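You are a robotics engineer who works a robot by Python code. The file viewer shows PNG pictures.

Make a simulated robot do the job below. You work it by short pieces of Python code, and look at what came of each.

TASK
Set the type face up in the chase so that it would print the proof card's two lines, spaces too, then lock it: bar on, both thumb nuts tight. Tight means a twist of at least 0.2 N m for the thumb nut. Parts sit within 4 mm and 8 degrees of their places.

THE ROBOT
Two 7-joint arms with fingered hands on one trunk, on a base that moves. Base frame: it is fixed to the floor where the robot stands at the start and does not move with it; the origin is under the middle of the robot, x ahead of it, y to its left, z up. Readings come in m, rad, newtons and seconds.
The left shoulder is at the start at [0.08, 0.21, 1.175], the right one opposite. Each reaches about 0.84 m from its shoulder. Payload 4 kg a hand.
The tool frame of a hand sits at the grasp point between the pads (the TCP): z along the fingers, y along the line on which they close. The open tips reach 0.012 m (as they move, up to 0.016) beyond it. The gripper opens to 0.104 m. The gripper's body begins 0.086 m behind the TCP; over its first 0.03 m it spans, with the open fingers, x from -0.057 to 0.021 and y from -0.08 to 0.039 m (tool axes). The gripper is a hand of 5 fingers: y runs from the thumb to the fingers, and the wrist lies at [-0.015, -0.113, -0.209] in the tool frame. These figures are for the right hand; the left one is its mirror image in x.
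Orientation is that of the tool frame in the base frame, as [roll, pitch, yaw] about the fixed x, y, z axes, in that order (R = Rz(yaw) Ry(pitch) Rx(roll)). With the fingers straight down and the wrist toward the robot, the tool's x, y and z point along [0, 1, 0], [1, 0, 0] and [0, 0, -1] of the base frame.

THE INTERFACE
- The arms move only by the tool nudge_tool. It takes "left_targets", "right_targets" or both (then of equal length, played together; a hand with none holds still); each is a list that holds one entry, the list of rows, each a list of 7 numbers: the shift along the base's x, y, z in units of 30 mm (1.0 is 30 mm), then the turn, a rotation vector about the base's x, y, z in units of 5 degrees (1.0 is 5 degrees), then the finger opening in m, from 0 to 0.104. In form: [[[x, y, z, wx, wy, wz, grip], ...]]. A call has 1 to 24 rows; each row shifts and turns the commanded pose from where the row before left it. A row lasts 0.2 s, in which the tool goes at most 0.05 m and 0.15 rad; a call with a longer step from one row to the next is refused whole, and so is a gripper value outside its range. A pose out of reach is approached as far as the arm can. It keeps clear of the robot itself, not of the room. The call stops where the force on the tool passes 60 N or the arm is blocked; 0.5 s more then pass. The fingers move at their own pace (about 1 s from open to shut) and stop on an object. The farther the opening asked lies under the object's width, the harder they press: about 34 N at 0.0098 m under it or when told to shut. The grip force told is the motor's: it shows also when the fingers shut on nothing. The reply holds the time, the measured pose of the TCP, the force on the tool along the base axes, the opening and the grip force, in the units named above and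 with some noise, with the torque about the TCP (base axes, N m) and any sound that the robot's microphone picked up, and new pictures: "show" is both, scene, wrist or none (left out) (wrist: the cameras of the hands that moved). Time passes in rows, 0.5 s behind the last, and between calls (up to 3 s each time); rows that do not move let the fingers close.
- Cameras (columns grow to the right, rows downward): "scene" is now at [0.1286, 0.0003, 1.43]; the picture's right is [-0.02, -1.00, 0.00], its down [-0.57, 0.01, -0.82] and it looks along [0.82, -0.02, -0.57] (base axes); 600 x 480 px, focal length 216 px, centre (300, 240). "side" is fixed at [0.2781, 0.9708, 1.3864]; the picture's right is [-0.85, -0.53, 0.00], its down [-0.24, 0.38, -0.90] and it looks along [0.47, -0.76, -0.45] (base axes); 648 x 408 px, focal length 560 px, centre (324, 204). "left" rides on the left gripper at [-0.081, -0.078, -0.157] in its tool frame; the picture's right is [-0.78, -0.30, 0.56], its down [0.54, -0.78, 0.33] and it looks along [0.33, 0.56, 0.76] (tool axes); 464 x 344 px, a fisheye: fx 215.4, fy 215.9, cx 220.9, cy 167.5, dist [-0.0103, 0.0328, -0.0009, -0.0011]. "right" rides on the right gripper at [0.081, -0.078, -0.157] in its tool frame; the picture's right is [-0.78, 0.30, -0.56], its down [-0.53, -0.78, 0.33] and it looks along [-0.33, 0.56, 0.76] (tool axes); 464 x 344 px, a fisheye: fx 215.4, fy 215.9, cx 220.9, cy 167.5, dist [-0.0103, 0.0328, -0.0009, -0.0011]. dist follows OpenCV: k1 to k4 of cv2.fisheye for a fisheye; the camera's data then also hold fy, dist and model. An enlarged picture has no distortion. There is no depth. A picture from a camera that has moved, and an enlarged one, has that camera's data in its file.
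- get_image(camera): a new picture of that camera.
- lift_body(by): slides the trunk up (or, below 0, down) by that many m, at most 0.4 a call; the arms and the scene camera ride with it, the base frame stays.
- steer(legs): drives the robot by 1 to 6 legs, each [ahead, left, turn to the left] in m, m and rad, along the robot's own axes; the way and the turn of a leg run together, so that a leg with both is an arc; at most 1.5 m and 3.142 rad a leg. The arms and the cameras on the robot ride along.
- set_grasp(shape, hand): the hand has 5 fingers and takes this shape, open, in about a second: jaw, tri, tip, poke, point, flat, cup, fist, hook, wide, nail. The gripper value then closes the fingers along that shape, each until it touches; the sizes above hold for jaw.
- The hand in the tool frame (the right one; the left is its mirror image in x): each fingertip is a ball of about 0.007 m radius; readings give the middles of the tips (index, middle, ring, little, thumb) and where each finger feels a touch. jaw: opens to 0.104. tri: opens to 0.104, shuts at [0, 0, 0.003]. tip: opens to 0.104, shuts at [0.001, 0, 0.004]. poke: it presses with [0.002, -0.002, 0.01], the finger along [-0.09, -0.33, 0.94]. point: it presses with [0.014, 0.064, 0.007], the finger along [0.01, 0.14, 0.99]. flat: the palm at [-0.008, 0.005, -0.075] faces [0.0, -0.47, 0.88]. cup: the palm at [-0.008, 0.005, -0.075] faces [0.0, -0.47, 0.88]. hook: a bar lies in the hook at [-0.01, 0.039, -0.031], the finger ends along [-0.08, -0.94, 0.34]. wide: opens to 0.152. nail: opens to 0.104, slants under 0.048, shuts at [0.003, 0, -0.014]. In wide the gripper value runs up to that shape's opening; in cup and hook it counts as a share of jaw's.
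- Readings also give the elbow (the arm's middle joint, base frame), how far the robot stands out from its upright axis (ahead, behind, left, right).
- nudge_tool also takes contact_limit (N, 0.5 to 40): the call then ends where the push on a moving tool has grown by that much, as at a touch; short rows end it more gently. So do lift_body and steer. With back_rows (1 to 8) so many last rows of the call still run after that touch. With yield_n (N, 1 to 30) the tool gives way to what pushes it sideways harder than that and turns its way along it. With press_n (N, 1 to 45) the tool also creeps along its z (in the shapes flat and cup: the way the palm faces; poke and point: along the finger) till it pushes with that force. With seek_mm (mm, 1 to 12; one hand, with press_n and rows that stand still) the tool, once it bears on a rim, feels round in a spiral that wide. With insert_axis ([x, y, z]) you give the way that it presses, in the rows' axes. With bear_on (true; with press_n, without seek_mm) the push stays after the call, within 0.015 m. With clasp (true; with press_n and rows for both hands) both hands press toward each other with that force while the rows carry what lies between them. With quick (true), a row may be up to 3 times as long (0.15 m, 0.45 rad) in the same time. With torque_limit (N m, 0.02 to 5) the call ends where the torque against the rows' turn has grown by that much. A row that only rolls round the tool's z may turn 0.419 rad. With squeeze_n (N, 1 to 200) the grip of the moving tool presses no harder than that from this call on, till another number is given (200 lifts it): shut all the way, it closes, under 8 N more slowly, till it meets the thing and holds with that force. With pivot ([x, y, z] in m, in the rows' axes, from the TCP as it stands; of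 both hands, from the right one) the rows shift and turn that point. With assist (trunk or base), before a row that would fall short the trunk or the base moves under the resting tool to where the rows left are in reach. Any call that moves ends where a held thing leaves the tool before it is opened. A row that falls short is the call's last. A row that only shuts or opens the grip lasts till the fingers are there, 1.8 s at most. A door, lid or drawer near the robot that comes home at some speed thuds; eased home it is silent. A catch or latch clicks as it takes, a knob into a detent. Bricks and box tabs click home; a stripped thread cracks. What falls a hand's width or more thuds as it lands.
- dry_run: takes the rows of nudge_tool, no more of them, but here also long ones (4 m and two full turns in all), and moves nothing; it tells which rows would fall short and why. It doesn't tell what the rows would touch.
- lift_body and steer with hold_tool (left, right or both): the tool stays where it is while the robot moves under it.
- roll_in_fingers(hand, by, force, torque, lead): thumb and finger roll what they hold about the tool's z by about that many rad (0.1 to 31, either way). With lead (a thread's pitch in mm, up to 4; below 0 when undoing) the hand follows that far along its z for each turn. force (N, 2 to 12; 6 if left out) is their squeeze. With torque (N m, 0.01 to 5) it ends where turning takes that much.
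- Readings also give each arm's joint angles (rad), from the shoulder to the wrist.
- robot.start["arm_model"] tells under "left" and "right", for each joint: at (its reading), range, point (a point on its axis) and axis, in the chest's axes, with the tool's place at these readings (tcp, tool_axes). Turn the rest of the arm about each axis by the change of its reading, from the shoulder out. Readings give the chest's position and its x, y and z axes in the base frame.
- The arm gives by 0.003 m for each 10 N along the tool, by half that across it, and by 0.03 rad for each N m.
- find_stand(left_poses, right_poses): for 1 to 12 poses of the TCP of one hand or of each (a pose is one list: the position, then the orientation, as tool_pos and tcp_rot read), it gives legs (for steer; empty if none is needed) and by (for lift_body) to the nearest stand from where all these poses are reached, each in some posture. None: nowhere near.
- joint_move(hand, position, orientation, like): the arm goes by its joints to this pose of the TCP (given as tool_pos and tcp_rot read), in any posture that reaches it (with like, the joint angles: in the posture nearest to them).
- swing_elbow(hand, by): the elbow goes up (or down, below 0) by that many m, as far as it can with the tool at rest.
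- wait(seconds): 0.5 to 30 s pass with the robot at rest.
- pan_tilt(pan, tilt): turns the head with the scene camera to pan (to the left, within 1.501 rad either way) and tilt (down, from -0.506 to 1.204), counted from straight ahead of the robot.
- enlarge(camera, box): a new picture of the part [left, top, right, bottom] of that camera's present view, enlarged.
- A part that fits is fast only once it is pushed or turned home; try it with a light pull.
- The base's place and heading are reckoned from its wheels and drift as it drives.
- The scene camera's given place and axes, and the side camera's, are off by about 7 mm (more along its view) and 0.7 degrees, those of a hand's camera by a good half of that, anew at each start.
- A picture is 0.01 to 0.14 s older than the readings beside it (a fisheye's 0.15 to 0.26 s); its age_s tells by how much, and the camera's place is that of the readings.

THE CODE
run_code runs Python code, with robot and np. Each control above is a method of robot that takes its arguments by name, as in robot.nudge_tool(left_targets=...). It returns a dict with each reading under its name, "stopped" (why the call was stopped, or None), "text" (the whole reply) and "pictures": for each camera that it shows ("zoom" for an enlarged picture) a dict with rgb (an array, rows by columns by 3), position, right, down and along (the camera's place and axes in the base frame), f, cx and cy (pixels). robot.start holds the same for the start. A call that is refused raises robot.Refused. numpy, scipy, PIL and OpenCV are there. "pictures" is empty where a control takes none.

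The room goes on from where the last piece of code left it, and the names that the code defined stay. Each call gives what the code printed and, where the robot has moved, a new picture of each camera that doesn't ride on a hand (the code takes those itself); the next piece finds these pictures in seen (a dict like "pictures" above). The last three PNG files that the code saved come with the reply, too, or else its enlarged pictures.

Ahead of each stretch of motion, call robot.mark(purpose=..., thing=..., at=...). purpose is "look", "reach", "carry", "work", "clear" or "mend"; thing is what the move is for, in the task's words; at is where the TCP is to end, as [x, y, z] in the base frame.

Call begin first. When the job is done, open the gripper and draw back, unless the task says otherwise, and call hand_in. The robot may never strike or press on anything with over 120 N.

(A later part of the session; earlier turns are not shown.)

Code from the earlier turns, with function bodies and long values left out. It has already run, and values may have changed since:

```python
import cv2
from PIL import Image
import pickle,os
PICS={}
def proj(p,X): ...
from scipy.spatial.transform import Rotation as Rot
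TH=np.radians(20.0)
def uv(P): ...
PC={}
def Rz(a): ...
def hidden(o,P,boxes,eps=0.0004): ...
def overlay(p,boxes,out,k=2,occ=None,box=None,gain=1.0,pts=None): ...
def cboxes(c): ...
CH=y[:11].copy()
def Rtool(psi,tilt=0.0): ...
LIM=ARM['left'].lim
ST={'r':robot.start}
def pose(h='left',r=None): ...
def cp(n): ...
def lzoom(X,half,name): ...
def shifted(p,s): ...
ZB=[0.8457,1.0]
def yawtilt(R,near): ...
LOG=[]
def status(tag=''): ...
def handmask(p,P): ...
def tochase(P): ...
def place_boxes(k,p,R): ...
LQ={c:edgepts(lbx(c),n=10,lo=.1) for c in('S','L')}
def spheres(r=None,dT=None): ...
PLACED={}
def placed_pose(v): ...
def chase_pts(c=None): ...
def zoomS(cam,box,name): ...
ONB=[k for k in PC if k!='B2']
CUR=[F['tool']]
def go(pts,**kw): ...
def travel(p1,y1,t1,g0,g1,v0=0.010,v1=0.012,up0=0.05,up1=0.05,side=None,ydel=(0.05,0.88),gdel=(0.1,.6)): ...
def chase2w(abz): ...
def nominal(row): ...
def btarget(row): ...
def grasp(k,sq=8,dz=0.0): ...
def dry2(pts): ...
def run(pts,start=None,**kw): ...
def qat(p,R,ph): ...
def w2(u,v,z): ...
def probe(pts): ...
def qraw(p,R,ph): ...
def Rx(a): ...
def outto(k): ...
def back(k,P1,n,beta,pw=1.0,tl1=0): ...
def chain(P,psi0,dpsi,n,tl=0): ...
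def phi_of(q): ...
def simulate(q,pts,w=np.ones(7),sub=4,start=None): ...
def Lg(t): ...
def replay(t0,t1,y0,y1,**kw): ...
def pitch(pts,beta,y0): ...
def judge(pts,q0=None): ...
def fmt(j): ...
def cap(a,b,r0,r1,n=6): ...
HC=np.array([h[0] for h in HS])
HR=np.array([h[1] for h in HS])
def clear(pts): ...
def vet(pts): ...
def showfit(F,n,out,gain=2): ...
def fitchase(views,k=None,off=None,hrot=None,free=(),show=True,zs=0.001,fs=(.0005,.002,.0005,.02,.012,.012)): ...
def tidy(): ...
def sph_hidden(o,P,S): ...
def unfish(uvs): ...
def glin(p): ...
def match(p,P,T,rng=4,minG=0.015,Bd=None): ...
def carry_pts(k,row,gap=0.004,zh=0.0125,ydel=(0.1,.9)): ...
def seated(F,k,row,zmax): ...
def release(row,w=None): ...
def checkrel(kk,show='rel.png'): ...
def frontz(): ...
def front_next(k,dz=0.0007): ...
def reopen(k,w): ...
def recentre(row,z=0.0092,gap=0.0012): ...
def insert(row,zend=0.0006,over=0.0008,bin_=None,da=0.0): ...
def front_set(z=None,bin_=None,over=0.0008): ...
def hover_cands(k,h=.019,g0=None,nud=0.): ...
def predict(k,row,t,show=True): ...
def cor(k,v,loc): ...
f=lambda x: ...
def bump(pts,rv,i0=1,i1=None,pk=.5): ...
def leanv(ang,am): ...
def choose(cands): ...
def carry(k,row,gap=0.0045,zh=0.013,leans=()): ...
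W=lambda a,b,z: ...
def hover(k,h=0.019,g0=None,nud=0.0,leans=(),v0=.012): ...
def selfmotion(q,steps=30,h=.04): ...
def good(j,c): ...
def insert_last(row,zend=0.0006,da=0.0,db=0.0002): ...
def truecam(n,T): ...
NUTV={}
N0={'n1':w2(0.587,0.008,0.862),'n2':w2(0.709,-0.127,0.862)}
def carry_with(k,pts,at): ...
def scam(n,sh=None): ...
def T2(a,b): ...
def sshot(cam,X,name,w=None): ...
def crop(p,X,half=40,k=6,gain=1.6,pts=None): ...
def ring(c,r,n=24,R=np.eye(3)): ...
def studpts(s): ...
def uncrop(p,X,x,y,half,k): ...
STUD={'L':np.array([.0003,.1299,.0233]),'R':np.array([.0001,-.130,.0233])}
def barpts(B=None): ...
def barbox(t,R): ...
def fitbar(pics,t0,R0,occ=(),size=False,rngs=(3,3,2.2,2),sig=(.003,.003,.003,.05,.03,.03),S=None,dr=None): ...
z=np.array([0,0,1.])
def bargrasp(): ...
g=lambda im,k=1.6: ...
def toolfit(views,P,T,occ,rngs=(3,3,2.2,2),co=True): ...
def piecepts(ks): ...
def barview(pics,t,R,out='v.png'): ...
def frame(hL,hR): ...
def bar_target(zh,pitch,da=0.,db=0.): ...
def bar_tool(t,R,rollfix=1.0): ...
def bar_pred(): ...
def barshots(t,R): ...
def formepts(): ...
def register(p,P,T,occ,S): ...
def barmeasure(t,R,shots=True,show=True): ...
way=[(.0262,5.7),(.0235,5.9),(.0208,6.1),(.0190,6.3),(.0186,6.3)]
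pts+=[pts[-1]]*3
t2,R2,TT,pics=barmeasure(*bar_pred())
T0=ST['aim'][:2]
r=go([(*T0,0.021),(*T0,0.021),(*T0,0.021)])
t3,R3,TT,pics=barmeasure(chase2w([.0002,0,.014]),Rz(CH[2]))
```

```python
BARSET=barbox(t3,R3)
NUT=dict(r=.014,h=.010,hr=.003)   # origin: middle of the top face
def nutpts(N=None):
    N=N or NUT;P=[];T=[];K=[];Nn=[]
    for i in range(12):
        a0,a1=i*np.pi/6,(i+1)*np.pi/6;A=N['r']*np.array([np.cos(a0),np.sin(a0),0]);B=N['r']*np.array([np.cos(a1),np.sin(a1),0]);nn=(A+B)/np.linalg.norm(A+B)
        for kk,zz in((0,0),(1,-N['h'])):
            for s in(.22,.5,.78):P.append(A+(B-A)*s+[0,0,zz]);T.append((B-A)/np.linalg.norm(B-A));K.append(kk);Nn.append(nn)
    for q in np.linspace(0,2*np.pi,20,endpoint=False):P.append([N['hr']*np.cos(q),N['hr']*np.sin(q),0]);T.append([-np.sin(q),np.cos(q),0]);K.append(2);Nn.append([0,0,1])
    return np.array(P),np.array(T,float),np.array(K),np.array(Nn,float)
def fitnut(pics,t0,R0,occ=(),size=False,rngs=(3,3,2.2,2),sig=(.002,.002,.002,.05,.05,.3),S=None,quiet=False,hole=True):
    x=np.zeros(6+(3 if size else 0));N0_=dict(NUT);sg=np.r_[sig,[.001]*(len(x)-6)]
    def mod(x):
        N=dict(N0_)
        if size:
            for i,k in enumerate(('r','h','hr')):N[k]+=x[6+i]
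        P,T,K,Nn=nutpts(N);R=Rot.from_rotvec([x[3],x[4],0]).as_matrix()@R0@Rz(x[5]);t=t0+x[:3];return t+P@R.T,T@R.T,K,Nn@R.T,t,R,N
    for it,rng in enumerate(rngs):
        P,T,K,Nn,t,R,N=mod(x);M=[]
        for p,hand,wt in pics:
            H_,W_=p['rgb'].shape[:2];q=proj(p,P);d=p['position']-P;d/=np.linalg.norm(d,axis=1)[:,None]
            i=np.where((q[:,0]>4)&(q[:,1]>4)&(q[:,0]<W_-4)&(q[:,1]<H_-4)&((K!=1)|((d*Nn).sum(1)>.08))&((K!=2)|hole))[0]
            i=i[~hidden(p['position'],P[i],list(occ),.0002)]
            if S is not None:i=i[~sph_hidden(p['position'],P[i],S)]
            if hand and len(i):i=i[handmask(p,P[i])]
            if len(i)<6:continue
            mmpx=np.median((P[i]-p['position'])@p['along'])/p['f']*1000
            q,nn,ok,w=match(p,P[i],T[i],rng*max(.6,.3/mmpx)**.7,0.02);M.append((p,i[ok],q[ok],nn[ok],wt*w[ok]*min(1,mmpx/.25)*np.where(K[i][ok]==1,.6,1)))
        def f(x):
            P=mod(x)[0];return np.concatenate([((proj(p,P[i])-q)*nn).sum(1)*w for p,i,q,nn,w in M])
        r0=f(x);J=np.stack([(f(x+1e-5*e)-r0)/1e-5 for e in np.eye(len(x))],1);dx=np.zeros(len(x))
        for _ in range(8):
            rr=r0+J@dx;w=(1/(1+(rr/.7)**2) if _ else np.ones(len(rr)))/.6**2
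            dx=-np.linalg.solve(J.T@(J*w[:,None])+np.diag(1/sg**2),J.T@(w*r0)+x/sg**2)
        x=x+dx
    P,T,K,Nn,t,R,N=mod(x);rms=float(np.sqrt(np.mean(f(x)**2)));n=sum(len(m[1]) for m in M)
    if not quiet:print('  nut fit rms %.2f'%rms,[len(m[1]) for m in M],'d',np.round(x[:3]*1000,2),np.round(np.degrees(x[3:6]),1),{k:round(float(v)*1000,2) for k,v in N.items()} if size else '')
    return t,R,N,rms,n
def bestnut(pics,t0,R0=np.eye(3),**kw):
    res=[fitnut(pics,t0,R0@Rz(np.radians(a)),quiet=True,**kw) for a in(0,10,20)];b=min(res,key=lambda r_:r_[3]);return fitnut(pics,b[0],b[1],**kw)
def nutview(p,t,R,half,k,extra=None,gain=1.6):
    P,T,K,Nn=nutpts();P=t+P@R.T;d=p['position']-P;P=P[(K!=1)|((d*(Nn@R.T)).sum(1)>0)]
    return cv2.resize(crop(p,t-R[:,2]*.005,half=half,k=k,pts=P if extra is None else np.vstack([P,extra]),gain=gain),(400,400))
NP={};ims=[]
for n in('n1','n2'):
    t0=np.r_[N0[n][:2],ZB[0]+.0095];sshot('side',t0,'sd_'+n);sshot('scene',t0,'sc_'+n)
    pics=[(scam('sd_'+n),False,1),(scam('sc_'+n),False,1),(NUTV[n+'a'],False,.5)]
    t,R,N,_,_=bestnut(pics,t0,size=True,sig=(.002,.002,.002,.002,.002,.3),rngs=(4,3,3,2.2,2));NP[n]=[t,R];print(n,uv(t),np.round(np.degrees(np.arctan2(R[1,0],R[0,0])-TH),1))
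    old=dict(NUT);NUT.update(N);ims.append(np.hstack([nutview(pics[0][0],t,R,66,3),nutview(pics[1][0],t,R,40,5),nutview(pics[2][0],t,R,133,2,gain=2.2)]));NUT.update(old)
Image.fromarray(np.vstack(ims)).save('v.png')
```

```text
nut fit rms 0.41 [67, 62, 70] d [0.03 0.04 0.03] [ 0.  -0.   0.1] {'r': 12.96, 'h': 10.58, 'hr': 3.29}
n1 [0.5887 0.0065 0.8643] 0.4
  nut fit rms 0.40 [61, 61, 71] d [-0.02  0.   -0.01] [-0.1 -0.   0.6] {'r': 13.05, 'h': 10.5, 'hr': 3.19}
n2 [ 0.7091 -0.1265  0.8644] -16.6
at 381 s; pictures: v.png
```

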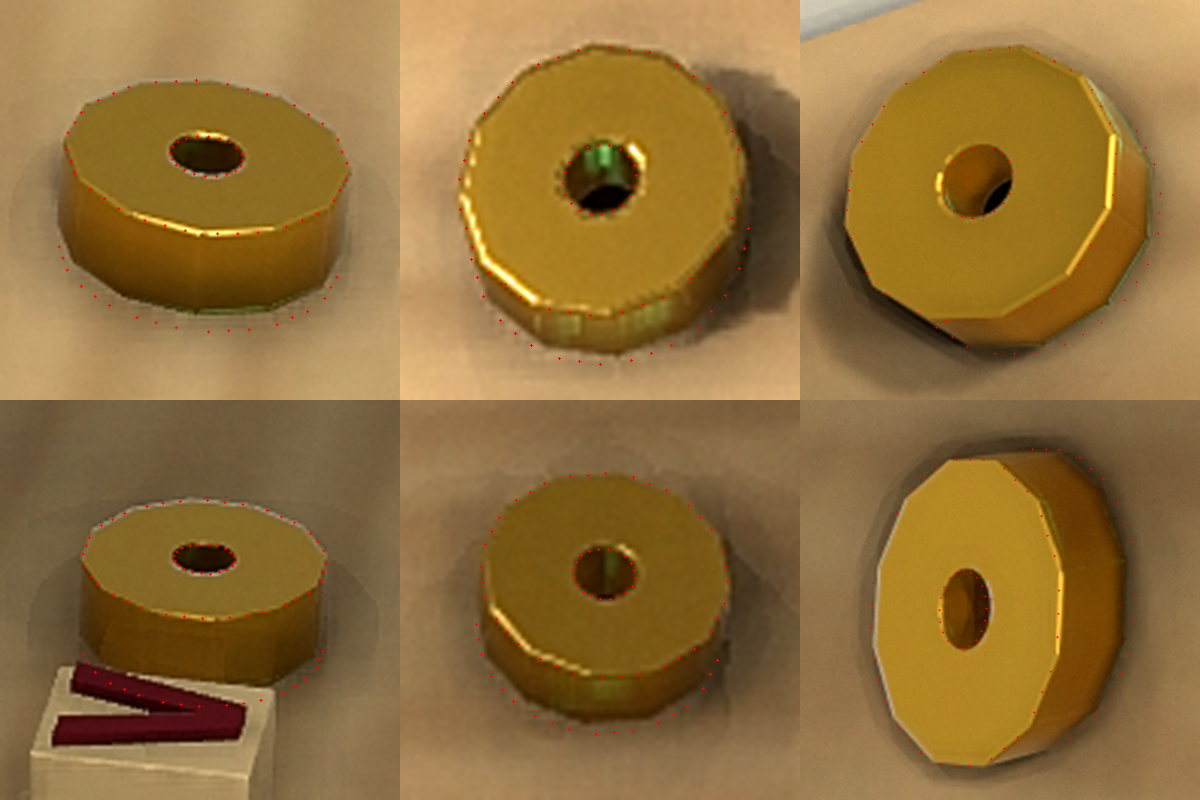

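```python
NUT.update(r=.013,h=.009,hr=.0032)
pT,RT=TT;ft=np.array(ST['r']['left_fingertips']);X=pT+RT@[0,0,.004]
sshot('side',X,'sd_f');sshot('scene',X,'sc_f');a=scam('sd_f',(.5,.3));b=scam('sc_f',(.1,.1))
mk=[pT+RT@ft[0],pT+RT@ft[4]]+[pT+RT@[0,ft[i][1]+dy,.0125] for i in(0,4) for dy in(-.004,0,.004)]
ia=crop(a,X,half=110,k=4,gain=1.9,pts=mk);ib=crop(b,X,half=44,k=10,gain=1.6,pts=mk)
Image.fromarray(np.hstack([ia,ib])).save('v.png');print(ft)
for i,l in enumerate(LOG):
    tc=l.get('left_touch')
    if tc and any(t is not None and t[2]>.0075 for t in tc):print(l['t'],tc,l['left_fingertips'][0],l['left_fingertips'][4],l['left_wrist_force'])
```

```text
[[-0.0004  0.0181  0.0042]
 [ 0.0093 -0.0036 -0.0478]
 [ 0.0253 -0.0063 -0.0556]
 [ 0.0369 -0.0087 -0.0639]
 [ 0.0002 -0.0178  0.0026]]
268.6 [[-0.003, 0.0217, 0.0129], None, None, None, None] [0.0003, 0.0199, 0.003] [0.0009, -0.0213, 0.0037] [0.5, 0.8, 5.0]
at 381 s; pictures: v.png
```

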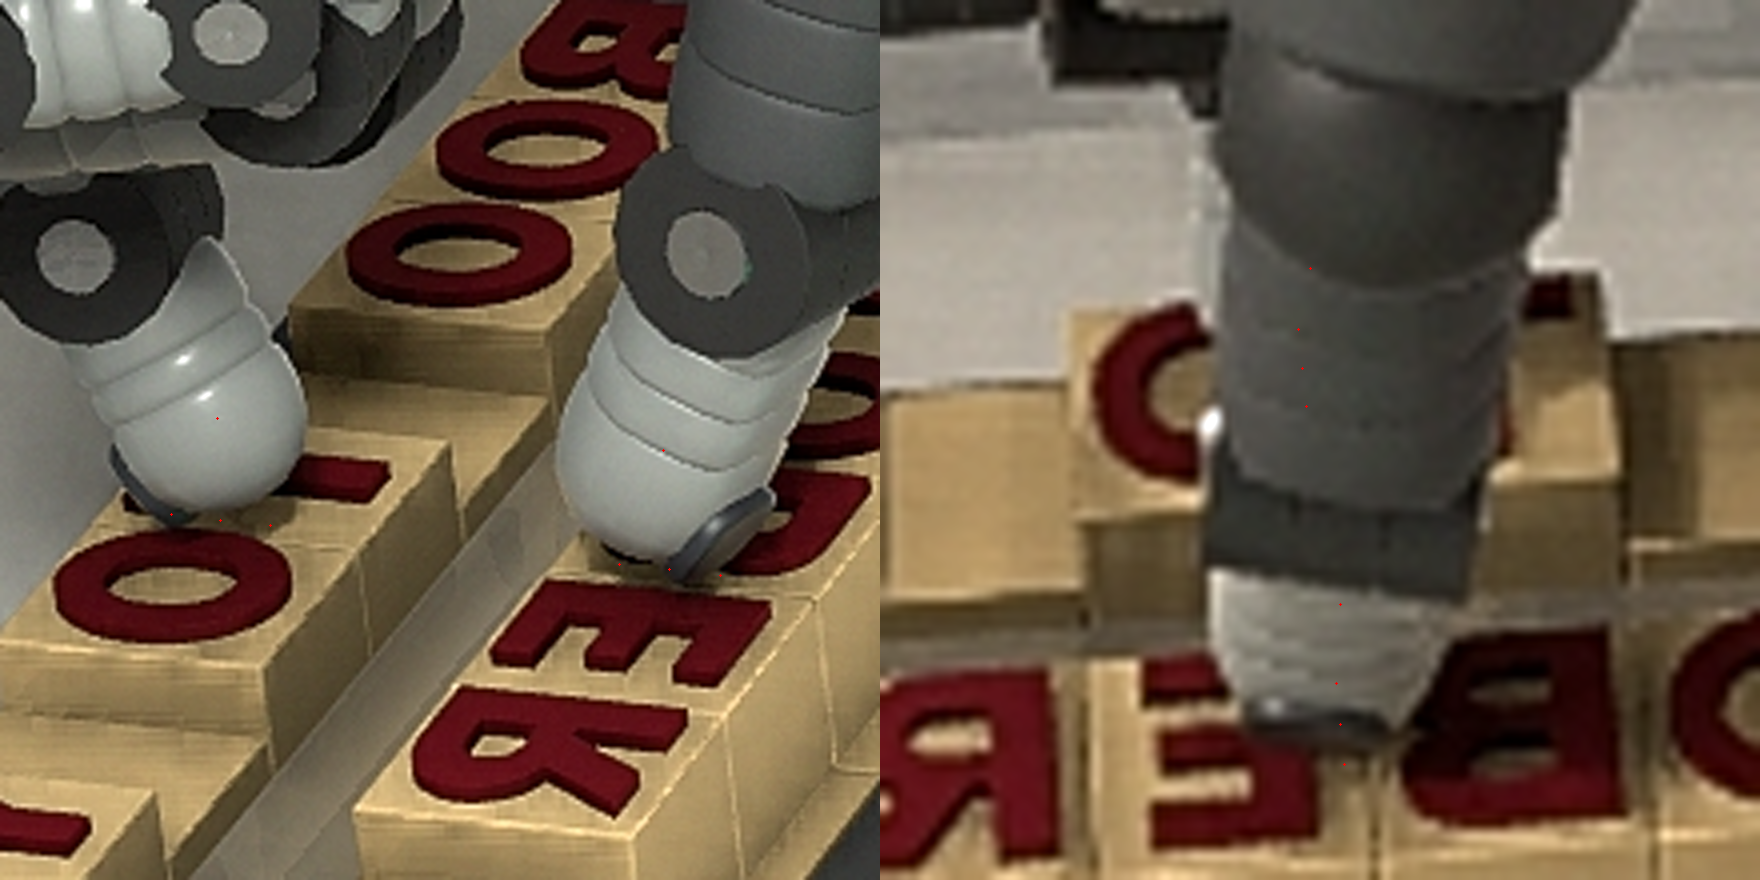

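```python
print(np.round(HC*1000),np.round(HR*1000))
for s in 'RL':
    print(s,uv(chase2w(STUD[s])))
    for ps in(70,60,50,40,20,0,-20,-30,-45,-60):
        print('  ',ps,clear([(chase2w(STUD[s]+[0,0,.008]),Rtool(TH+np.radians(ps),0),0)]),end='')
    print()
def chain(segs,q0=None):
    cur=CUR[0];yw=ST['yaw'];q=q0
    try:
        for name,p1,ps in segs:
            y1=TH+np.radians(ps)
            if name.startswith('turn'):
                y0=ST['yaw'];pts=[(p1,Rtool(y0+(y1-y0)*a,0),0) for a in np.linspace(0,1,11)[1:]]
            else:pts=travel(p1,y1,0,0,0)
            j=judge(pts,q0=q);c=clear(pts);Q=j['Q'];m=np.minimum(Q-LIM[:,0],LIM[:,1]-Q).min(0);print('  ',name,ps,good(j,c),fmt(j),c,'j',m.argmin()+1);q=Q[-1];CUR[0]=pts[-1][:2];ST['yaw']=y1
    finally:CUR[0]=cur;ST['yaw']=yw
zn=lambda n:NP[n][0]+[0,0,.003]
sR=chase2w(STUD['R']+[0,0,.012]);sL=chase2w(STUD['L']+[0,0,.012])
for a,b,c_,d_ in((0,55,-30,55),(28,55,-15,55),(-2,40,-45,40)):
    print('--');chain([('n2',zn('n2'),a),('R',sR,b),('turnR',sR,-10),('n1',zn('n1'),c_),('L',sL,d_),('turnL',sL,-10)])
```

```text
[[   0.  -23.    3.]
 [   0.  -25.   -1.]
 [   0.  -28.   -4.]
 [   0.  -30.   -8.]
 [   0.  -33.  -11.]
 [   0.  -35.  -15.]
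 [   0.  -35.  -15.]
 [   0.  -37.  -22.]
 [   0.  -38.  -29.]
 [   0.  -40.  -36.]
 [   0.  -41.  -43.]
 [   0.  -43.  -50.]
 [   0.  -43.  -50.]
 [   0.  -44.  -58.]
 [   0.  -44.  -66.]
 [   0.  -45.  -74.]
 [   0.  -45.  -82.]
 [   0.  -46.  -90.]
 [   0.   22.    4.]
 [   0.   25.   -3.]
 [   0.   28.  -10.]
 [   0.   30.  -16.]
 [   0.   33.  -23.]
 [   0.   36.  -30.]
 [   0.   36.  -30.]
 [   0.   35.  -41.]
 [   0.   34.  -52.]
 [   0.   32.  -63.]
 [   0.   31.  -74.]
 [   0.   30.  -85.]
 [  12.   30.  -85.]
 [  12.   30.  -76.]
 [  12.   30.  -68.]
 [  12.   30.  -59.]
 [  12.   30.  -51.]
 [  12.   30.  -42.]
 [  12.   30.  -42.]
 [  12.   24.  -41.]
 [  12.   18.  -40.]
 [  12.   12.  -40.]
 [  12.    6.  -39.]
 [  12.    0.  -38.]
 [  28.   30.  -85.]
 [  28.   30.  -76.]
 [  28.   30.  -68.]
 [  28.   30.  -59.]
 [  28.   30.  -51.]
 [  28.   30.  -42.]
 [  28.   30.  -42.]
 [  28.   24.  -41.]
 [  28.   18.  -40.]
 [  28.   12.  -40.]
 [  28.    6.  -39.]
 [  28.    0.  -38.]
 [  45.   30.  -85.]
 [  45.   30.  -76.]
 [  45.   30.  -68.]
 [  45.   30.  -59.]
 [  45.   30.  -51.]
 [  45.   30.  -42.]
 [  45.   30.  -42.]
 [  45.   24.  -41.]
 [  45.   18.  -40.]
 [  45.   12.  -40.]
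 [  45.    6.  -39.]
 [  45.    0.  -38.]
 [  -5.   25.  -90.]
 [  -5.    9.  -94.]
 [  -5.   -7.  -99.]
 [  -5.  -23. -103.]
 [  -5.  -39. -108.]
 [  -5.  -55. -112.]
 [  20.   25.  -90.]
 [  20.    9.  -94.]
 [  20.   -7.  -99.]
 [  20.  -23. -103.]
 [  20.  -39. -108.]
 [  20.  -55. -112.]
 [  42.   25.  -90.]
 [  42.    9.  -94.]
 [  42.   -7.  -99.]
 [  42.  -23. -103.]
 [  42.  -39. -108.]
 [  42.  -55. -112.]
 [  15.  -70. -152.]
 [  15.  -79. -163.]
 [  15.  -87. -175.]
 [  15.  -96. -186.]
 [  15. -104. -198.]
 [  15. -113. -209.]
 [ -81.  -78. -157.]
 [ -82.  -79. -162.]
 [ -83.  -81. -166.]
 [ -83.  -82. -171.]
 [ -84.  -84. -175.]
 [ -85.  -85. -180.]] [ 9.  9. 10. 10. 11. 11. 11. 11. 12. 12. 13. 13. 14. 16. 17. 19. 20. 22.  8.  8.  9.  9. 10. 10. 10. 10. 11. 11. 12. 12. 10. 10. 10. 10. 10. 10. 10. 10. 10.
  9.  9.  9. 10. 10. 10. 10. 10. 10. 10. 10. 10.  9.  9.  9. 10. 10. 10. 10. 10. 10. 10. 10. 10.  9.  9.  9. 15. 16. 17. 18. 19. 20. 15. 16. 17. 18. 19. 20.
 15. 16. 17. 18. 19. 20. 45. 47. 49. 51. 53. 55. 27. 28. 28. 29. 29. 30.]
R [ 1.0114 -0.1416  0.8807]
   70 [ 0.336  0.024 -0.   ]   60 [0.34  0.034 0.02 ]   50 [0.336 0.031 0.04 ]   40 [0.327 0.031 0.043]   20 [0.305 0.041 0.037]   0 [0.279 0.065 0.035]   -20 [0.265 0.1   0.027]   -30 [0.265 0.119 0.022]   -45 [0.272 0.144 0.018]   -60 [0.28  0.139 0.017]
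L [1.0091 0.1183 0.8807]
   70 [0.247 0.284 0.002]   60 [0.24  0.294 0.022]   50 [0.232 0.291 0.042]   40 [0.219 0.291 0.045]   20 [0.2   0.301 0.039]   0 [0.192 0.325 0.037]   -20 [0.195 0.36  0.029]   -30 [0.2   0.379 0.024]   -45 [0.197 0.404 0.02 ]   -60 [0.194 0.399 0.019]
--
   n2 0 True phi 103..108 end 103 q6 0.98 ez 1.19 dq 0.14 mar 0.39 [0.147 0.081 0.038] j 2
   R 55 True phi 103..103 end 103 q6 1.50 ez 1.15 dq 0.36 mar 0.22 [0.148 0.032 0.03 ] j 4
   turnR -10 True phi 101..103 end 101 q6 0.92 ez 1.15 dq 0.18 mar 0.22 [0.272 0.03  0.033] j 4
   n1 -30 False phi 100..117 end 100 q6 0.86 ez 1.15 dq 0.29 mar -0.00 [0.046 0.081 0.033] j 4
   L 55 False phi 96..102 end 96 q6 1.02 ez 1.15 dq 0.24 mar -0.01 [0.006 0.246 0.032] j 4
   turnL -10 True phi 92..97 end 92 q6 0.81 ez 1.14 dq 0.20 mar 0.41 [0.194 0.29  0.036] j 1
--
   n2 28 True phi 101..108 end 101 q6 0.98 ez 1.18 dq 0.16 mar 0.21 [0.143 0.051 0.038] j 6
   R 55 True phi 101..104 end 104 q6 1.50 ez 1.15 dq 0.32 mar 0.20 [0.145 0.032 0.03 ] j 6
   turnR -10 True phi 102..105 end 102 q6 0.91 ez 1.15 dq 0.18 mar 0.22 [0.272 0.03  0.033] j 4
   n1 -15 False phi 71..135 end 71 q6 0.91 ez 1.06 dq 0.40 mar 0.02 [0.041 0.081 0.033] j 4
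   L 55 False phi 71..95 end 94 q6 1.42 ez 1.06 dq 0.26 mar 0.01 [0.006 0.234 0.032] j 4
   turnL -10 True phi 92..95 end 92 q6 0.78 ez 1.14 dq 0.20 mar 0.42 [0.194 0.29  0.036] j 1
--
   n2 -2 True phi 103..108 end 103 q6 0.98 ez 1.19 dq 0.14 mar 0.39 [0.145 0.084 0.038] j 2
   R 40 True phi 103..104 end 103 q6 1.41 ez 1.16 dq 0.27 mar 0.45 [0.147 0.031 0.043] j 6
   turnR -10 True phi 100..103 end 100 q6 0.92 ez 1.16 dq 0.11 mar 0.56 [0.272 0.032 0.033] j 4
   n1 -45 False phi 100..128 end 122 q6 0.48 ez 1.17 dq 0.34 mar 0.02 [0.049 0.081 0.033] j 4
   L 40 False phi 122..132 end 128 q6 0.52 ez 1.23 dq 0.21 mar 0.02 [0.01  0.265 0.045] j 4
   turnL -10 False phi 115..128 end 115 q6 0.59 ez 1.21 dq 0.19 mar 0.33 [0.194 0.292 0.036] j 3
at 381 s; pictures: none, as the robot has not moved
```

```python
for n in NP:NP[n][0][2]=ZB[0]+.009
def nutgrasp(n,ps):
    t,R=NP[n];v=np.arctan2(R[1,0],R[0,0])+np.pi/12;y=TH+np.radians(ps);y=y+(v-y+np.pi/12)%(np.pi/6)-np.pi/12
    R1=Rtool(y,0);return np.r_[t[:2],ZB[0]+.0120]-R1@np.array([-0.0005,0,0]),R1,y
GN=0.035
p1,R1,y1=nutgrasp('n2',0);print(np.degrees(y1-TH))
pts=travel(p1+z*.030,y1,0,0.021,GN,v0=.010,v1=0,up0=.03,up1=.03)+[(p1+z*(.018+d),R1,GN) for d in(.002,0,0,0)]
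ok,d=vet(pts+[(p1,R1,GN)]);print(ok,d,len(pts))
if ok:
    robot.mark(purpose='reach',thing='thumb nut',at=p1.tolist());r=go(pts);status('hover n2')
    def nutlook(n):
        t,R=NP[n];vs=['l_n1','l_n2','l_n3'];lzoom(t,30,vs[0]);near=sorted(ONB,key=lambda k:np.linalg.norm(PC[k][:2]-t[:2]))
        zoomS('left',[205,70,325,190],vs[1]);zoomS('left',[215,195,335,315],vs[2])
        P,T,K,Nn=nutpts();P=t+P@R.T;T=T@R.T;i=(K!=1)|(((cp(vs[0])['position']-P)*(Nn@R.T)).sum(1)>0.01);P2,T2_,B2=piecepts(ONB)
        TT=toolfit(vs,np.vstack([P[i],P2]),np.vstack([T[i],T2_]),B2)
        p=truecam(vs[0],TT);overlay(truecam(vs[1],TT),B2,'t1.png',k=1,gain=1.7);im=np.array(Image.open('t1.png'));os.remove('t1.png')
        Image.fromarray(np.hstack([cv2.resize(nutview(p,t,R,200,1,gain=2),(464,464)),im])).save('v.png')
        for v_ in vs:os.remove(v_+'.png')
        return TT
    TT=nutlook('n2');print(ST['r']['left_fingertips'])
    n1_=sshot('side',chase2w([0,-.07,.015]),'sd_r');n2_=sshot('side',chase2w([0,.07,.015]),'sd_l');Image.fromarray(np.hstack([g(PICS[n1_]['rgb']),g(PICS[n2_]['rgb'])])).save('v2.png')
```

```text
-1.6426924279171529
True phi 103..108 end 103 q6 0.98 ez 1.18 dq 0.15 mar 0.42 [0.145 0.084 0.038] 16
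hover n2 t 384.1 pos [ 0.7088 -0.1257  0.8865] err mm [-0.3  0.1  1.2] rot [ 0.23 -0.14 -0.01] F [0.3, 0.2, 0.1] w 0.0336 0.1 phi 104.0
  tool fit rms 0.72 [61, 147, 176] d [-0.1 -0.7  0.5] [ 0.01 -0.03  0.1 ] true-aim [-0.4 -0.3 -0.1] [ 0.32 -0.14  0.07]
[[0.0009, 0.0238, 0.0042], [0.0083, -0.0046, -0.0461], [0.0253, -0.0063, -0.0556], [0.036, -0.0084, -0.0618], [0.0005, -0.0252, 0.003]]
at 384 s; pictures: scene, side, v.png, v2.png
```

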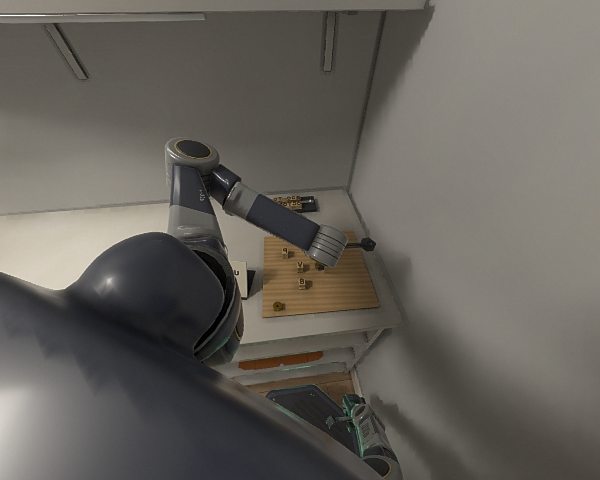

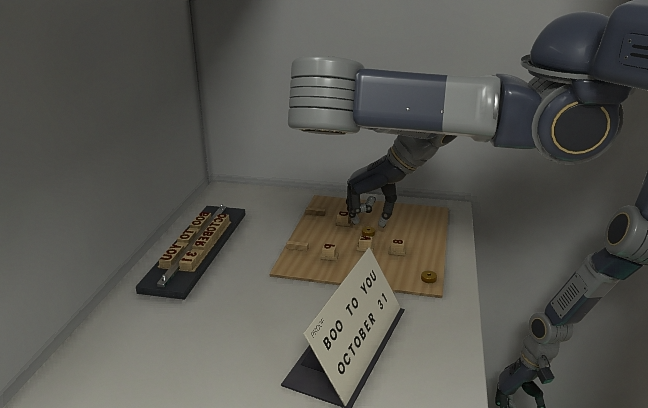

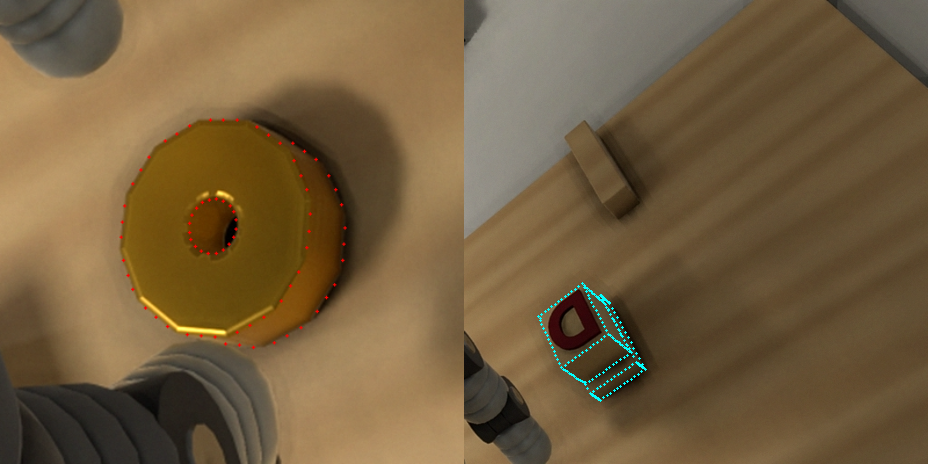

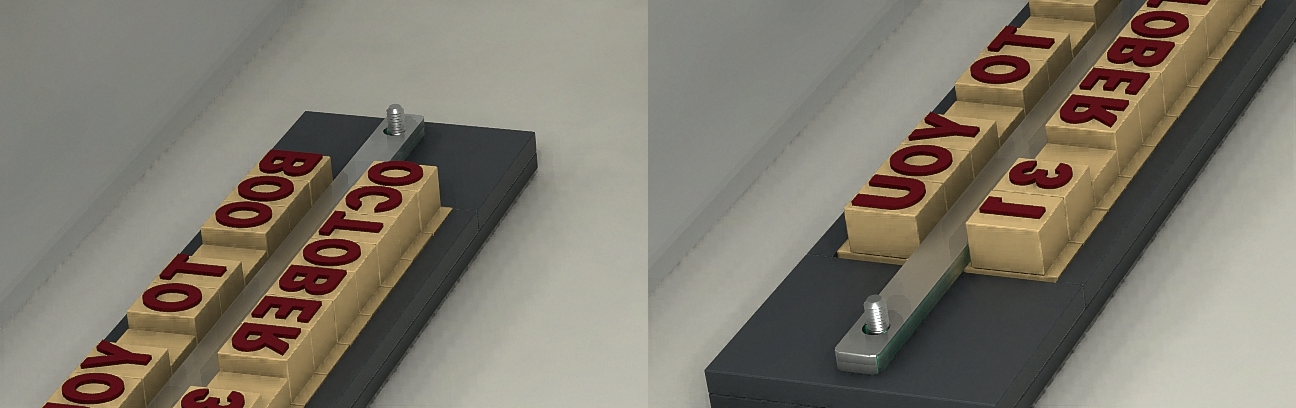

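```python
def nutdown(n,ps,TT):
    CUR[0]=TT;p1,R1,y1=nutgrasp(n,ps);ft=np.array(ST['r']['left_fingertips']);my=(ft[0,1]+ft[4,1])/2+0.0004
    R1=R1@Rot.from_rotvec([np.radians(-1.4),0,0]).as_matrix();p1=p1-R1[:,1]*my*.5;h=TT[0][2]-p1[2]
    pts=[(p1+z*d,R1,GN) for d in(h*.75,h*.5,.004,.0015,0,-.0012,-.002)]
    robot.mark(purpose='reach',thing='thumb nut',at=p1.tolist());r=go(pts,contact_limit=2.0);status('down');print(r['stopped'],r.get('left_touch'),(pose()[0][2]-ZB[0])*1000)
    return r
r=nutdown('n2',0,TT)
```

```text
STOPPED stopped in row 7 (left hand): the force on the tool changed by as much as was asked; the commanded pose now lies on the row's line, as far along as the tool got
down t 386.0 pos [ 0.7104 -0.1251  0.8678] err mm [0.7 1.2 2.5] rot [-0.01  0.41 -0.47] F [0.2, 0.1, 0.5] w 0.0337 0.1 phi 104.0
stopped in row 7 (left hand): the force on the tool changed by as much as was asked; the commanded pose now lies on the row's line, as far along as the tool got None 12.470519756317856
at 386 s; pictures: scene, side
```

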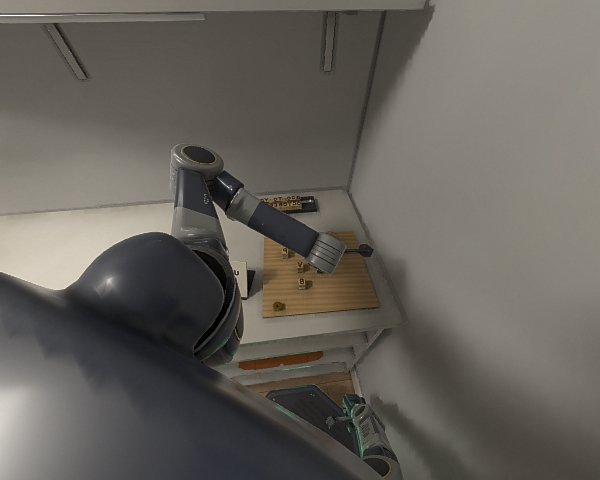

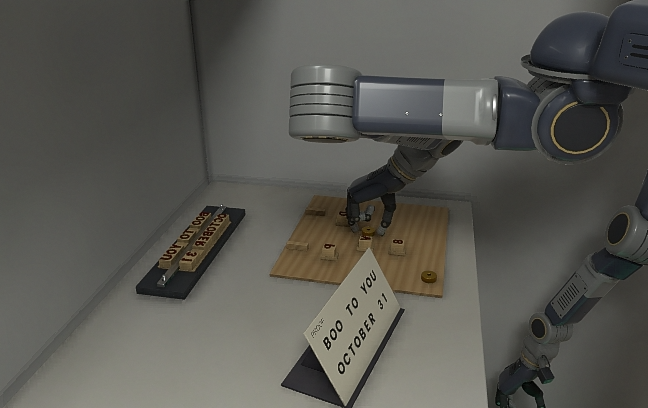

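```python
p0,R0=pose();CUR[0]=(p0,R0)
r=go([(p0,R0,0.0)],squeeze_n=8,press_n=1.5);CUR[0]=pose();status('grasp');print(r.get('left_touch'),np.array(r['left_fingertips'])[[0,4]].tolist(),(pose()[0][2]-ZB[0])*1000)
t,R=NP['n2'];sshot('side',t,'sd_g');lzoom(t,34,'l_g');os.remove('l_g.png')
Image.fromarray(np.hstack([cv2.resize(crop(scam('sd_g'),t,half=100,k=3,gain=1.9),(600,600)),cv2.resize(g(PICS['l_g']['rgb'],1.8),(600,600))])).save('v.png')
```

```text
grasp t 387.9 pos [ 0.7101 -0.125   0.8673] err mm [-0.3  0.  -0.5] rot [0. 0. 0.] F [-0.3, 0.2, 1.0] w 0.0219 7.1 phi 104.0
[[-0.0031, 0.0117, 0.0034], None, None, None, [-0.0029, -0.0176, 0.0057]] [[-0.0007, 0.0156, 0.0041], [-0.0005, -0.0192, 0.0029]] 11.970519756317799
at 388 s; pictures: scene, side, v.png
```

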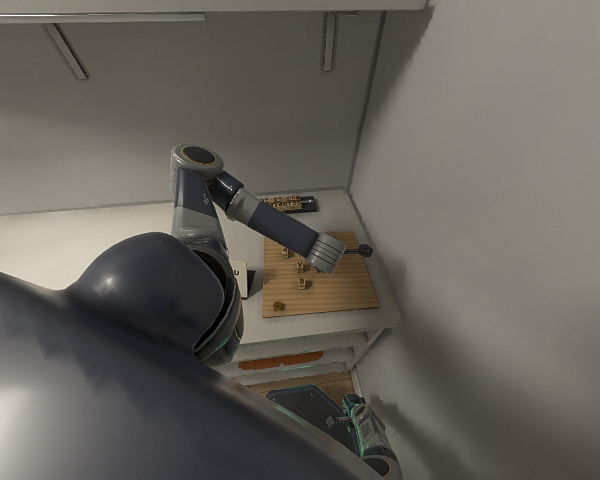

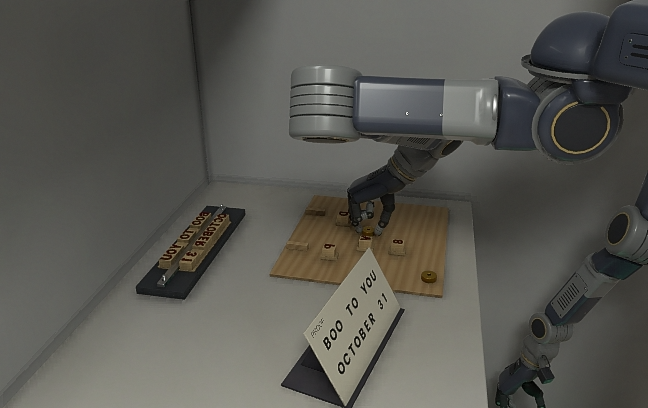

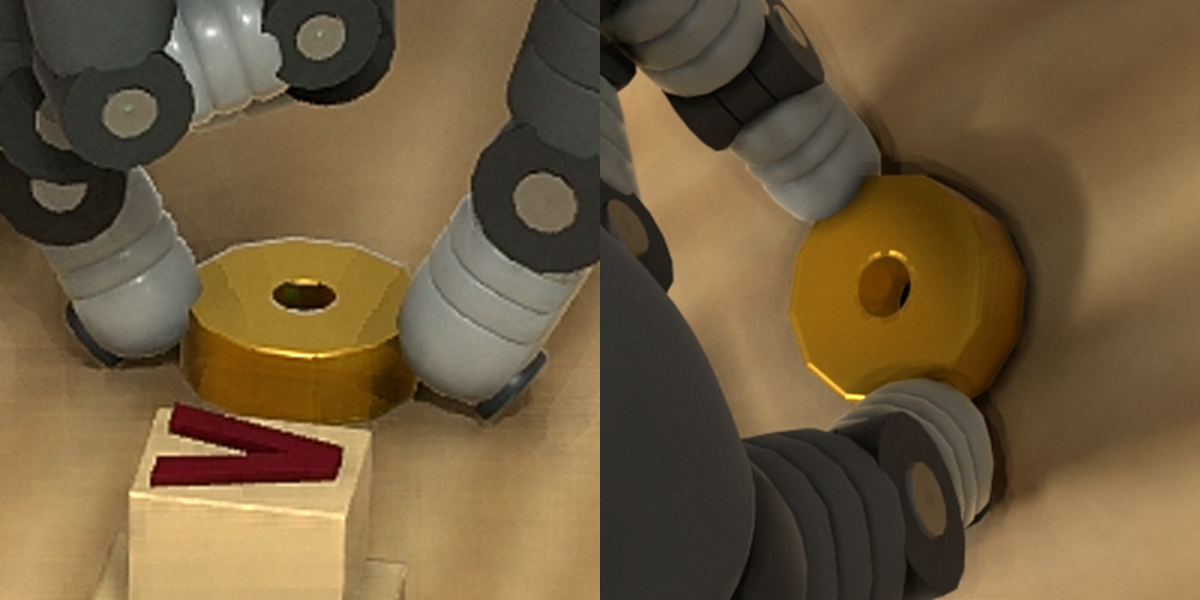

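```python
def nutin(n):
    vs=['l_n1','l_n2','l_n3'];t,R=NP[n];lzoom(t,34,vs[0]);zoomS('left',[205,70,325,190],vs[1]);zoomS('left',[215,195,335,315],vs[2])
    P2,T2_,B2=piecepts(ONB);TT=toolfit(vs[1:]+vs[:1],P2,T2_,B2);S=spheres(dT=TT);sshot('side',t,'sd_g');sshot('scene',t,'sc_g')
    for v_ in vs:os.remove(v_+'.png')
    pics=[(truecam(vs[0],TT),True,1),(scam('sd_g'),False,1)]
    t,R,_,_,_=bestnut(pics,t,R,occ=B2,S=S,sig=(.002,.002,.0003,.02,.02,.3),rngs=(6,4,3,2.2,2))
    print('  moved',np.round((t-NP[n][0])*1000,1),'in tool',np.round(TT[1].T@(t-TT[0])*1000,1),'flat vs pinch',round((np.degrees(np.arctan2(R[1,0],R[0,0])-np.arctan2(TT[1][1,1],TT[1][0,1])))%30-15,1),'tilt',np.round(np.degrees(R[:2,2]),1))
    Image.fromarray(np.hstack([nutview(pics[0][0],t,R,200,1,gain=2),nutview(pics[1][0],t,R,66,3,gain=2)])).save('v.png')
    return t,R,TT
t4,R4,TT=nutin('n2')
```

```text
tool fit rms 0.67 [146, 43] d [ 0.6 -1.2 -1.7] [-0.   -0.01  0.04] true-aim [-0.4 -0.5  0.6] [ 0.07 -0.11  0.02]
  nut fit rms 0.56 [61, 55] d [ 0.   -0.01 -0.  ] [-0.   0.  -0.1] 
  moved [ 0.3 -1.   0.1] in tool [-2.1 -0.5  3.4] flat vs pinch 0.2 tilt [-0.6  0.5]
at 388 s; pictures: v.png
```

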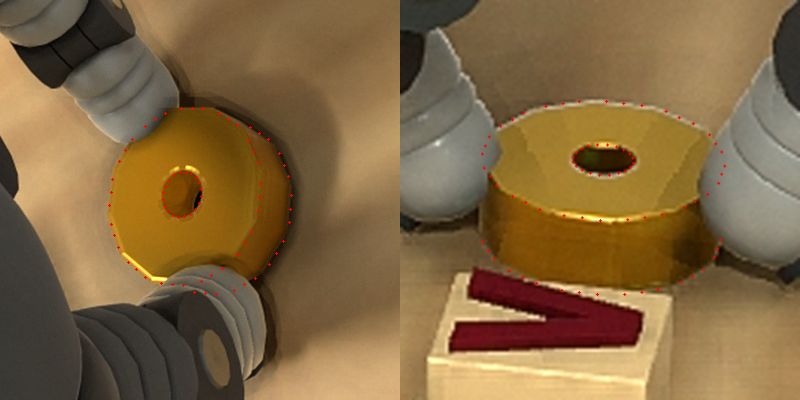

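```python
NH=dict(t=t4,R=Rz(np.arctan2(R4[1,0],R4[0,0])),tool=TT);CUR[0]=TT
def nut_tool(t,ps,fix=1.0):
    """tool pose that puts the held nut's top centre at t, upright, with the hand at yaw ps"""
    pT,RT=NH['tool'];ax=NH['R'][:,2];c=np.cross(ax,z);D=Rot.from_rotvec(c*fix).as_matrix();R1=D@RT
    y=np.arctan2(R1[1,1],R1[0,1]);D=Rz(TH+np.radians(ps)-y)@D;return t+D@(pT-NH['t']),D@RT
def studtop(s,dz):return chase2w(STUD[s]+[0,0,.009+dz])
def nut_carry(s,ps,ydel=(.12,.9),lean=None,dz=.005):
    pH,RH=nut_tool(studtop(s,dz),ps);yH,tH=yawtilt(RH,TH+np.radians(ps));p0,R0=CUR[0];cur=CUR[0]
    first=[(p0+z*d,R0,0) for d in(.003,.009)];CUR[0]=first[-1][:2]
    pts=travel(pH+z*.012,yH,tH,0,0,v0=.009,v1=0,up0=.045,up1=.025,ydel=ydel);CUR[0]=cur
    dR=Rot.from_matrix(RH@Rtool(yH,tH).T).as_rotvec();n=len(pts);pts=[(p,Rot.from_rotvec(dR*i/(n-1)).as_matrix()@R,g_) for i,(p,R,g_) in enumerate(pts)]
    pts=first+pts+[(pH+z*d,RH,0) for d in(.005,.001,0,0,0,0)]
    return bump(pts,leanv(*lean),i0=3,i1=len(pts)-7) if lean else pts
pts=nut_carry('R',45);ok,d=vet(pts);print(ok,d,len(pts))
if ok:
    robot.mark(purpose='carry',thing='thumb nut',at=studtop('R',0).tolist());r=go(pts);status('carried');print(r.get('left_touch'),np.array(r['left_fingertips'])[[0,4]].tolist(),r.get('left_mean force'))
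def nut_pred():
    D=CUR[0][1]@NH['tool'][1].T;return CUR[0][0]+D@(NH['t']-NH['tool'][0]),D@NH['R']
def nutmeasure(s,t,R,hole=True,search=False,sig=(.002,.002,.002,.06,.06,.3),rngs=(5,4,3,2.2,2)):
    sg=1 if s=='L' else -1;Xc=chase2w([0,sg*.105,.02]);sshot('side',Xc,'sd_n');sshot('scene',Xc,'sc_n');lzoom(t-z*.006,34,'l_n1');lzoom(chase2w([0,sg*.11,.01]),72,'l_n2');os.remove('l_n1.png');os.remove('l_n2.png')
    P,T,B=formepts();Pb,Tb,Kb=barpts();P=np.vstack([P,t3+Pb[Kb<3]@R3.T]);T=np.vstack([T,Tb[Kb<3]@R3.T]);occ=B+BARSET+[(t-R[:,2]*.0045,R,np.array([.0135,.0135,.006]))];S=spheres(dT=CUR[0])
    reg=[register(scam(n),P,T,occ,S) for n in('sd_n','sc_n')];print('  reg',[(r_[1].tolist(),r_[2]) for r_ in reg])
    TT=toolfit(['l_n2','l_n1'],P,T,occ);S=spheres(dT=TT);pics=[(truecam('l_n1',TT),True,.8)]+[(r_[0],False,1) for r_ in reg]
    t,R,_,rms,n=(bestnut if search else fitnut)(pics,t,R,occ=B,S=S,sig=sig,rngs=rngs,hole=hole)
    ax=Rz(CH[2]).T@R[:,2];b=tochase(t-R[:,2]*.009)
    print('  nut bottom-stud',np.round((b-STUD[s])*1000,2),'bottom z',round(b[2]*1000,2),'lean a,b',np.round(np.degrees(ax[:2]),1),'yaw',round(np.degrees(np.arctan2(R[1,0],R[0,0])-TH)%30,1),'in tool',np.round(TT[1].T@(t-TT[0])*1000,1))
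    Image.fromarray(np.hstack([nutview(pics[0][0],t,R,200,1,studpts(s),gain=2),nutview(pics[1][0],t,R,100,2,studpts(s),gain=1.9),nutview(pics[2][0],t,R,50,4,studpts(s),gain=1.6)])).save('v.png')
    return t,R,TT,pics
t4,R4,TT,pics=nutmeasure('R',*nut_pred())
```

```text
True phi 103..104 end 103 q6 1.46 ez 1.16 dq 0.28 mar 0.44 [0.145 0.029 0.047] 20
carried t 392.0 pos [ 1.011  -0.1398  0.8967] err mm [ 0.8  0.3 -1.4] rot [-0.1  -0.06  0.38] F [0.1, -0.4, 0.3] w 0.0196 3.4 phi 100.0
[[-0.0016, 0.0115, 0.0046], None, None, None, [-0.0022, -0.0129, 0.0041]] [[0.0001, 0.0161, 0.0045], [-0.0005, -0.0192, 0.0029]] [0.32, -0.05, -0.23]
  reg [([0.96, 0.07], 418), ([0.12, 0.29], 835)]
  tool fit rms 0.72 [59, 33] d [ 2.1 -0.4 -0.1] [ 0.01 -0.03  0.02] true-aim [ 1.4 -0.3 -1.4] [-0.05 -0.07  0.21]
  nut fit rms 0.50 [42, 52, 47] d [ 1.71  0.11 -1.8 ] [2.  2.4 5.2] 
  nut bottom-stud [ 1.39 -0.08  3.22] bottom z 26.52 lean a,b [ 1.6 -2.7] yaw 5.4 in tool [-2.2 -0.   3.9]
at 392 s; pictures: scene, side, v.png
```

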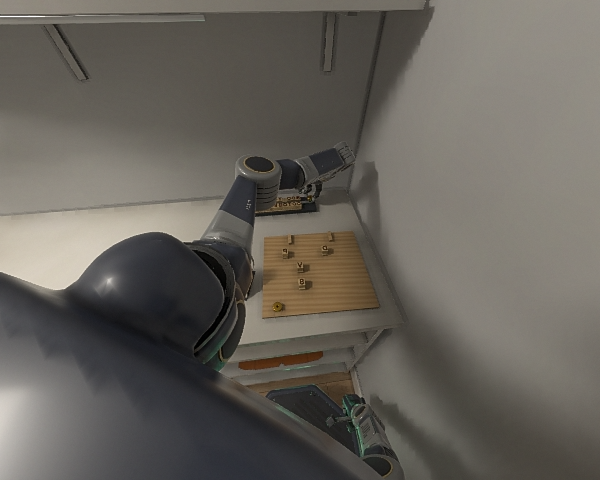

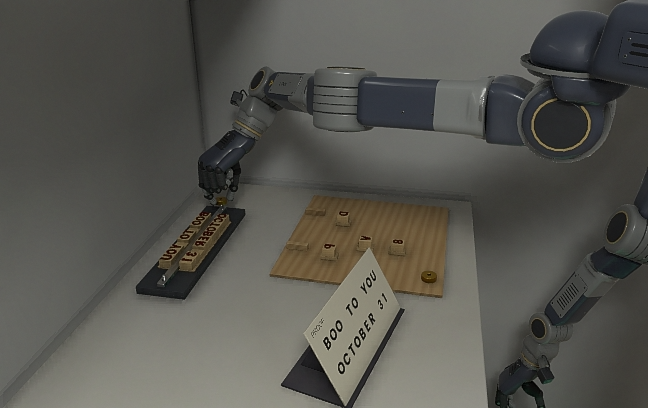

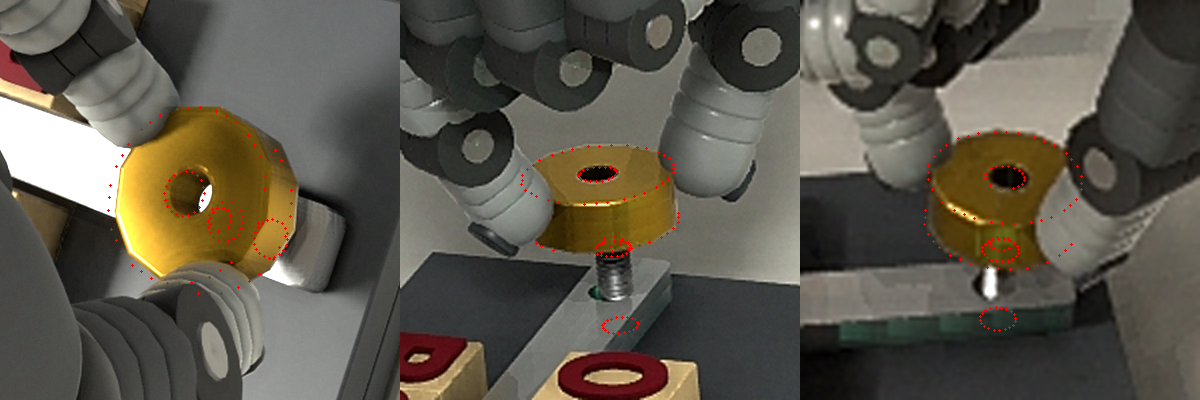

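```python
Image.fromarray(np.hstack([cv2.resize(g(PICS['l_n1']['rgb'],1.5),(560,560)),cv2.resize(crop(pics[1][0],t4-z*.005,half=70,k=4,gain=2.1),(560,560)),cv2.resize(crop(pics[2][0],t4-z*.005,half=35,k=8,gain=1.7),(560,560))])).save('v2.png')
```

```text
at 392 s; pictures: v2.png
```

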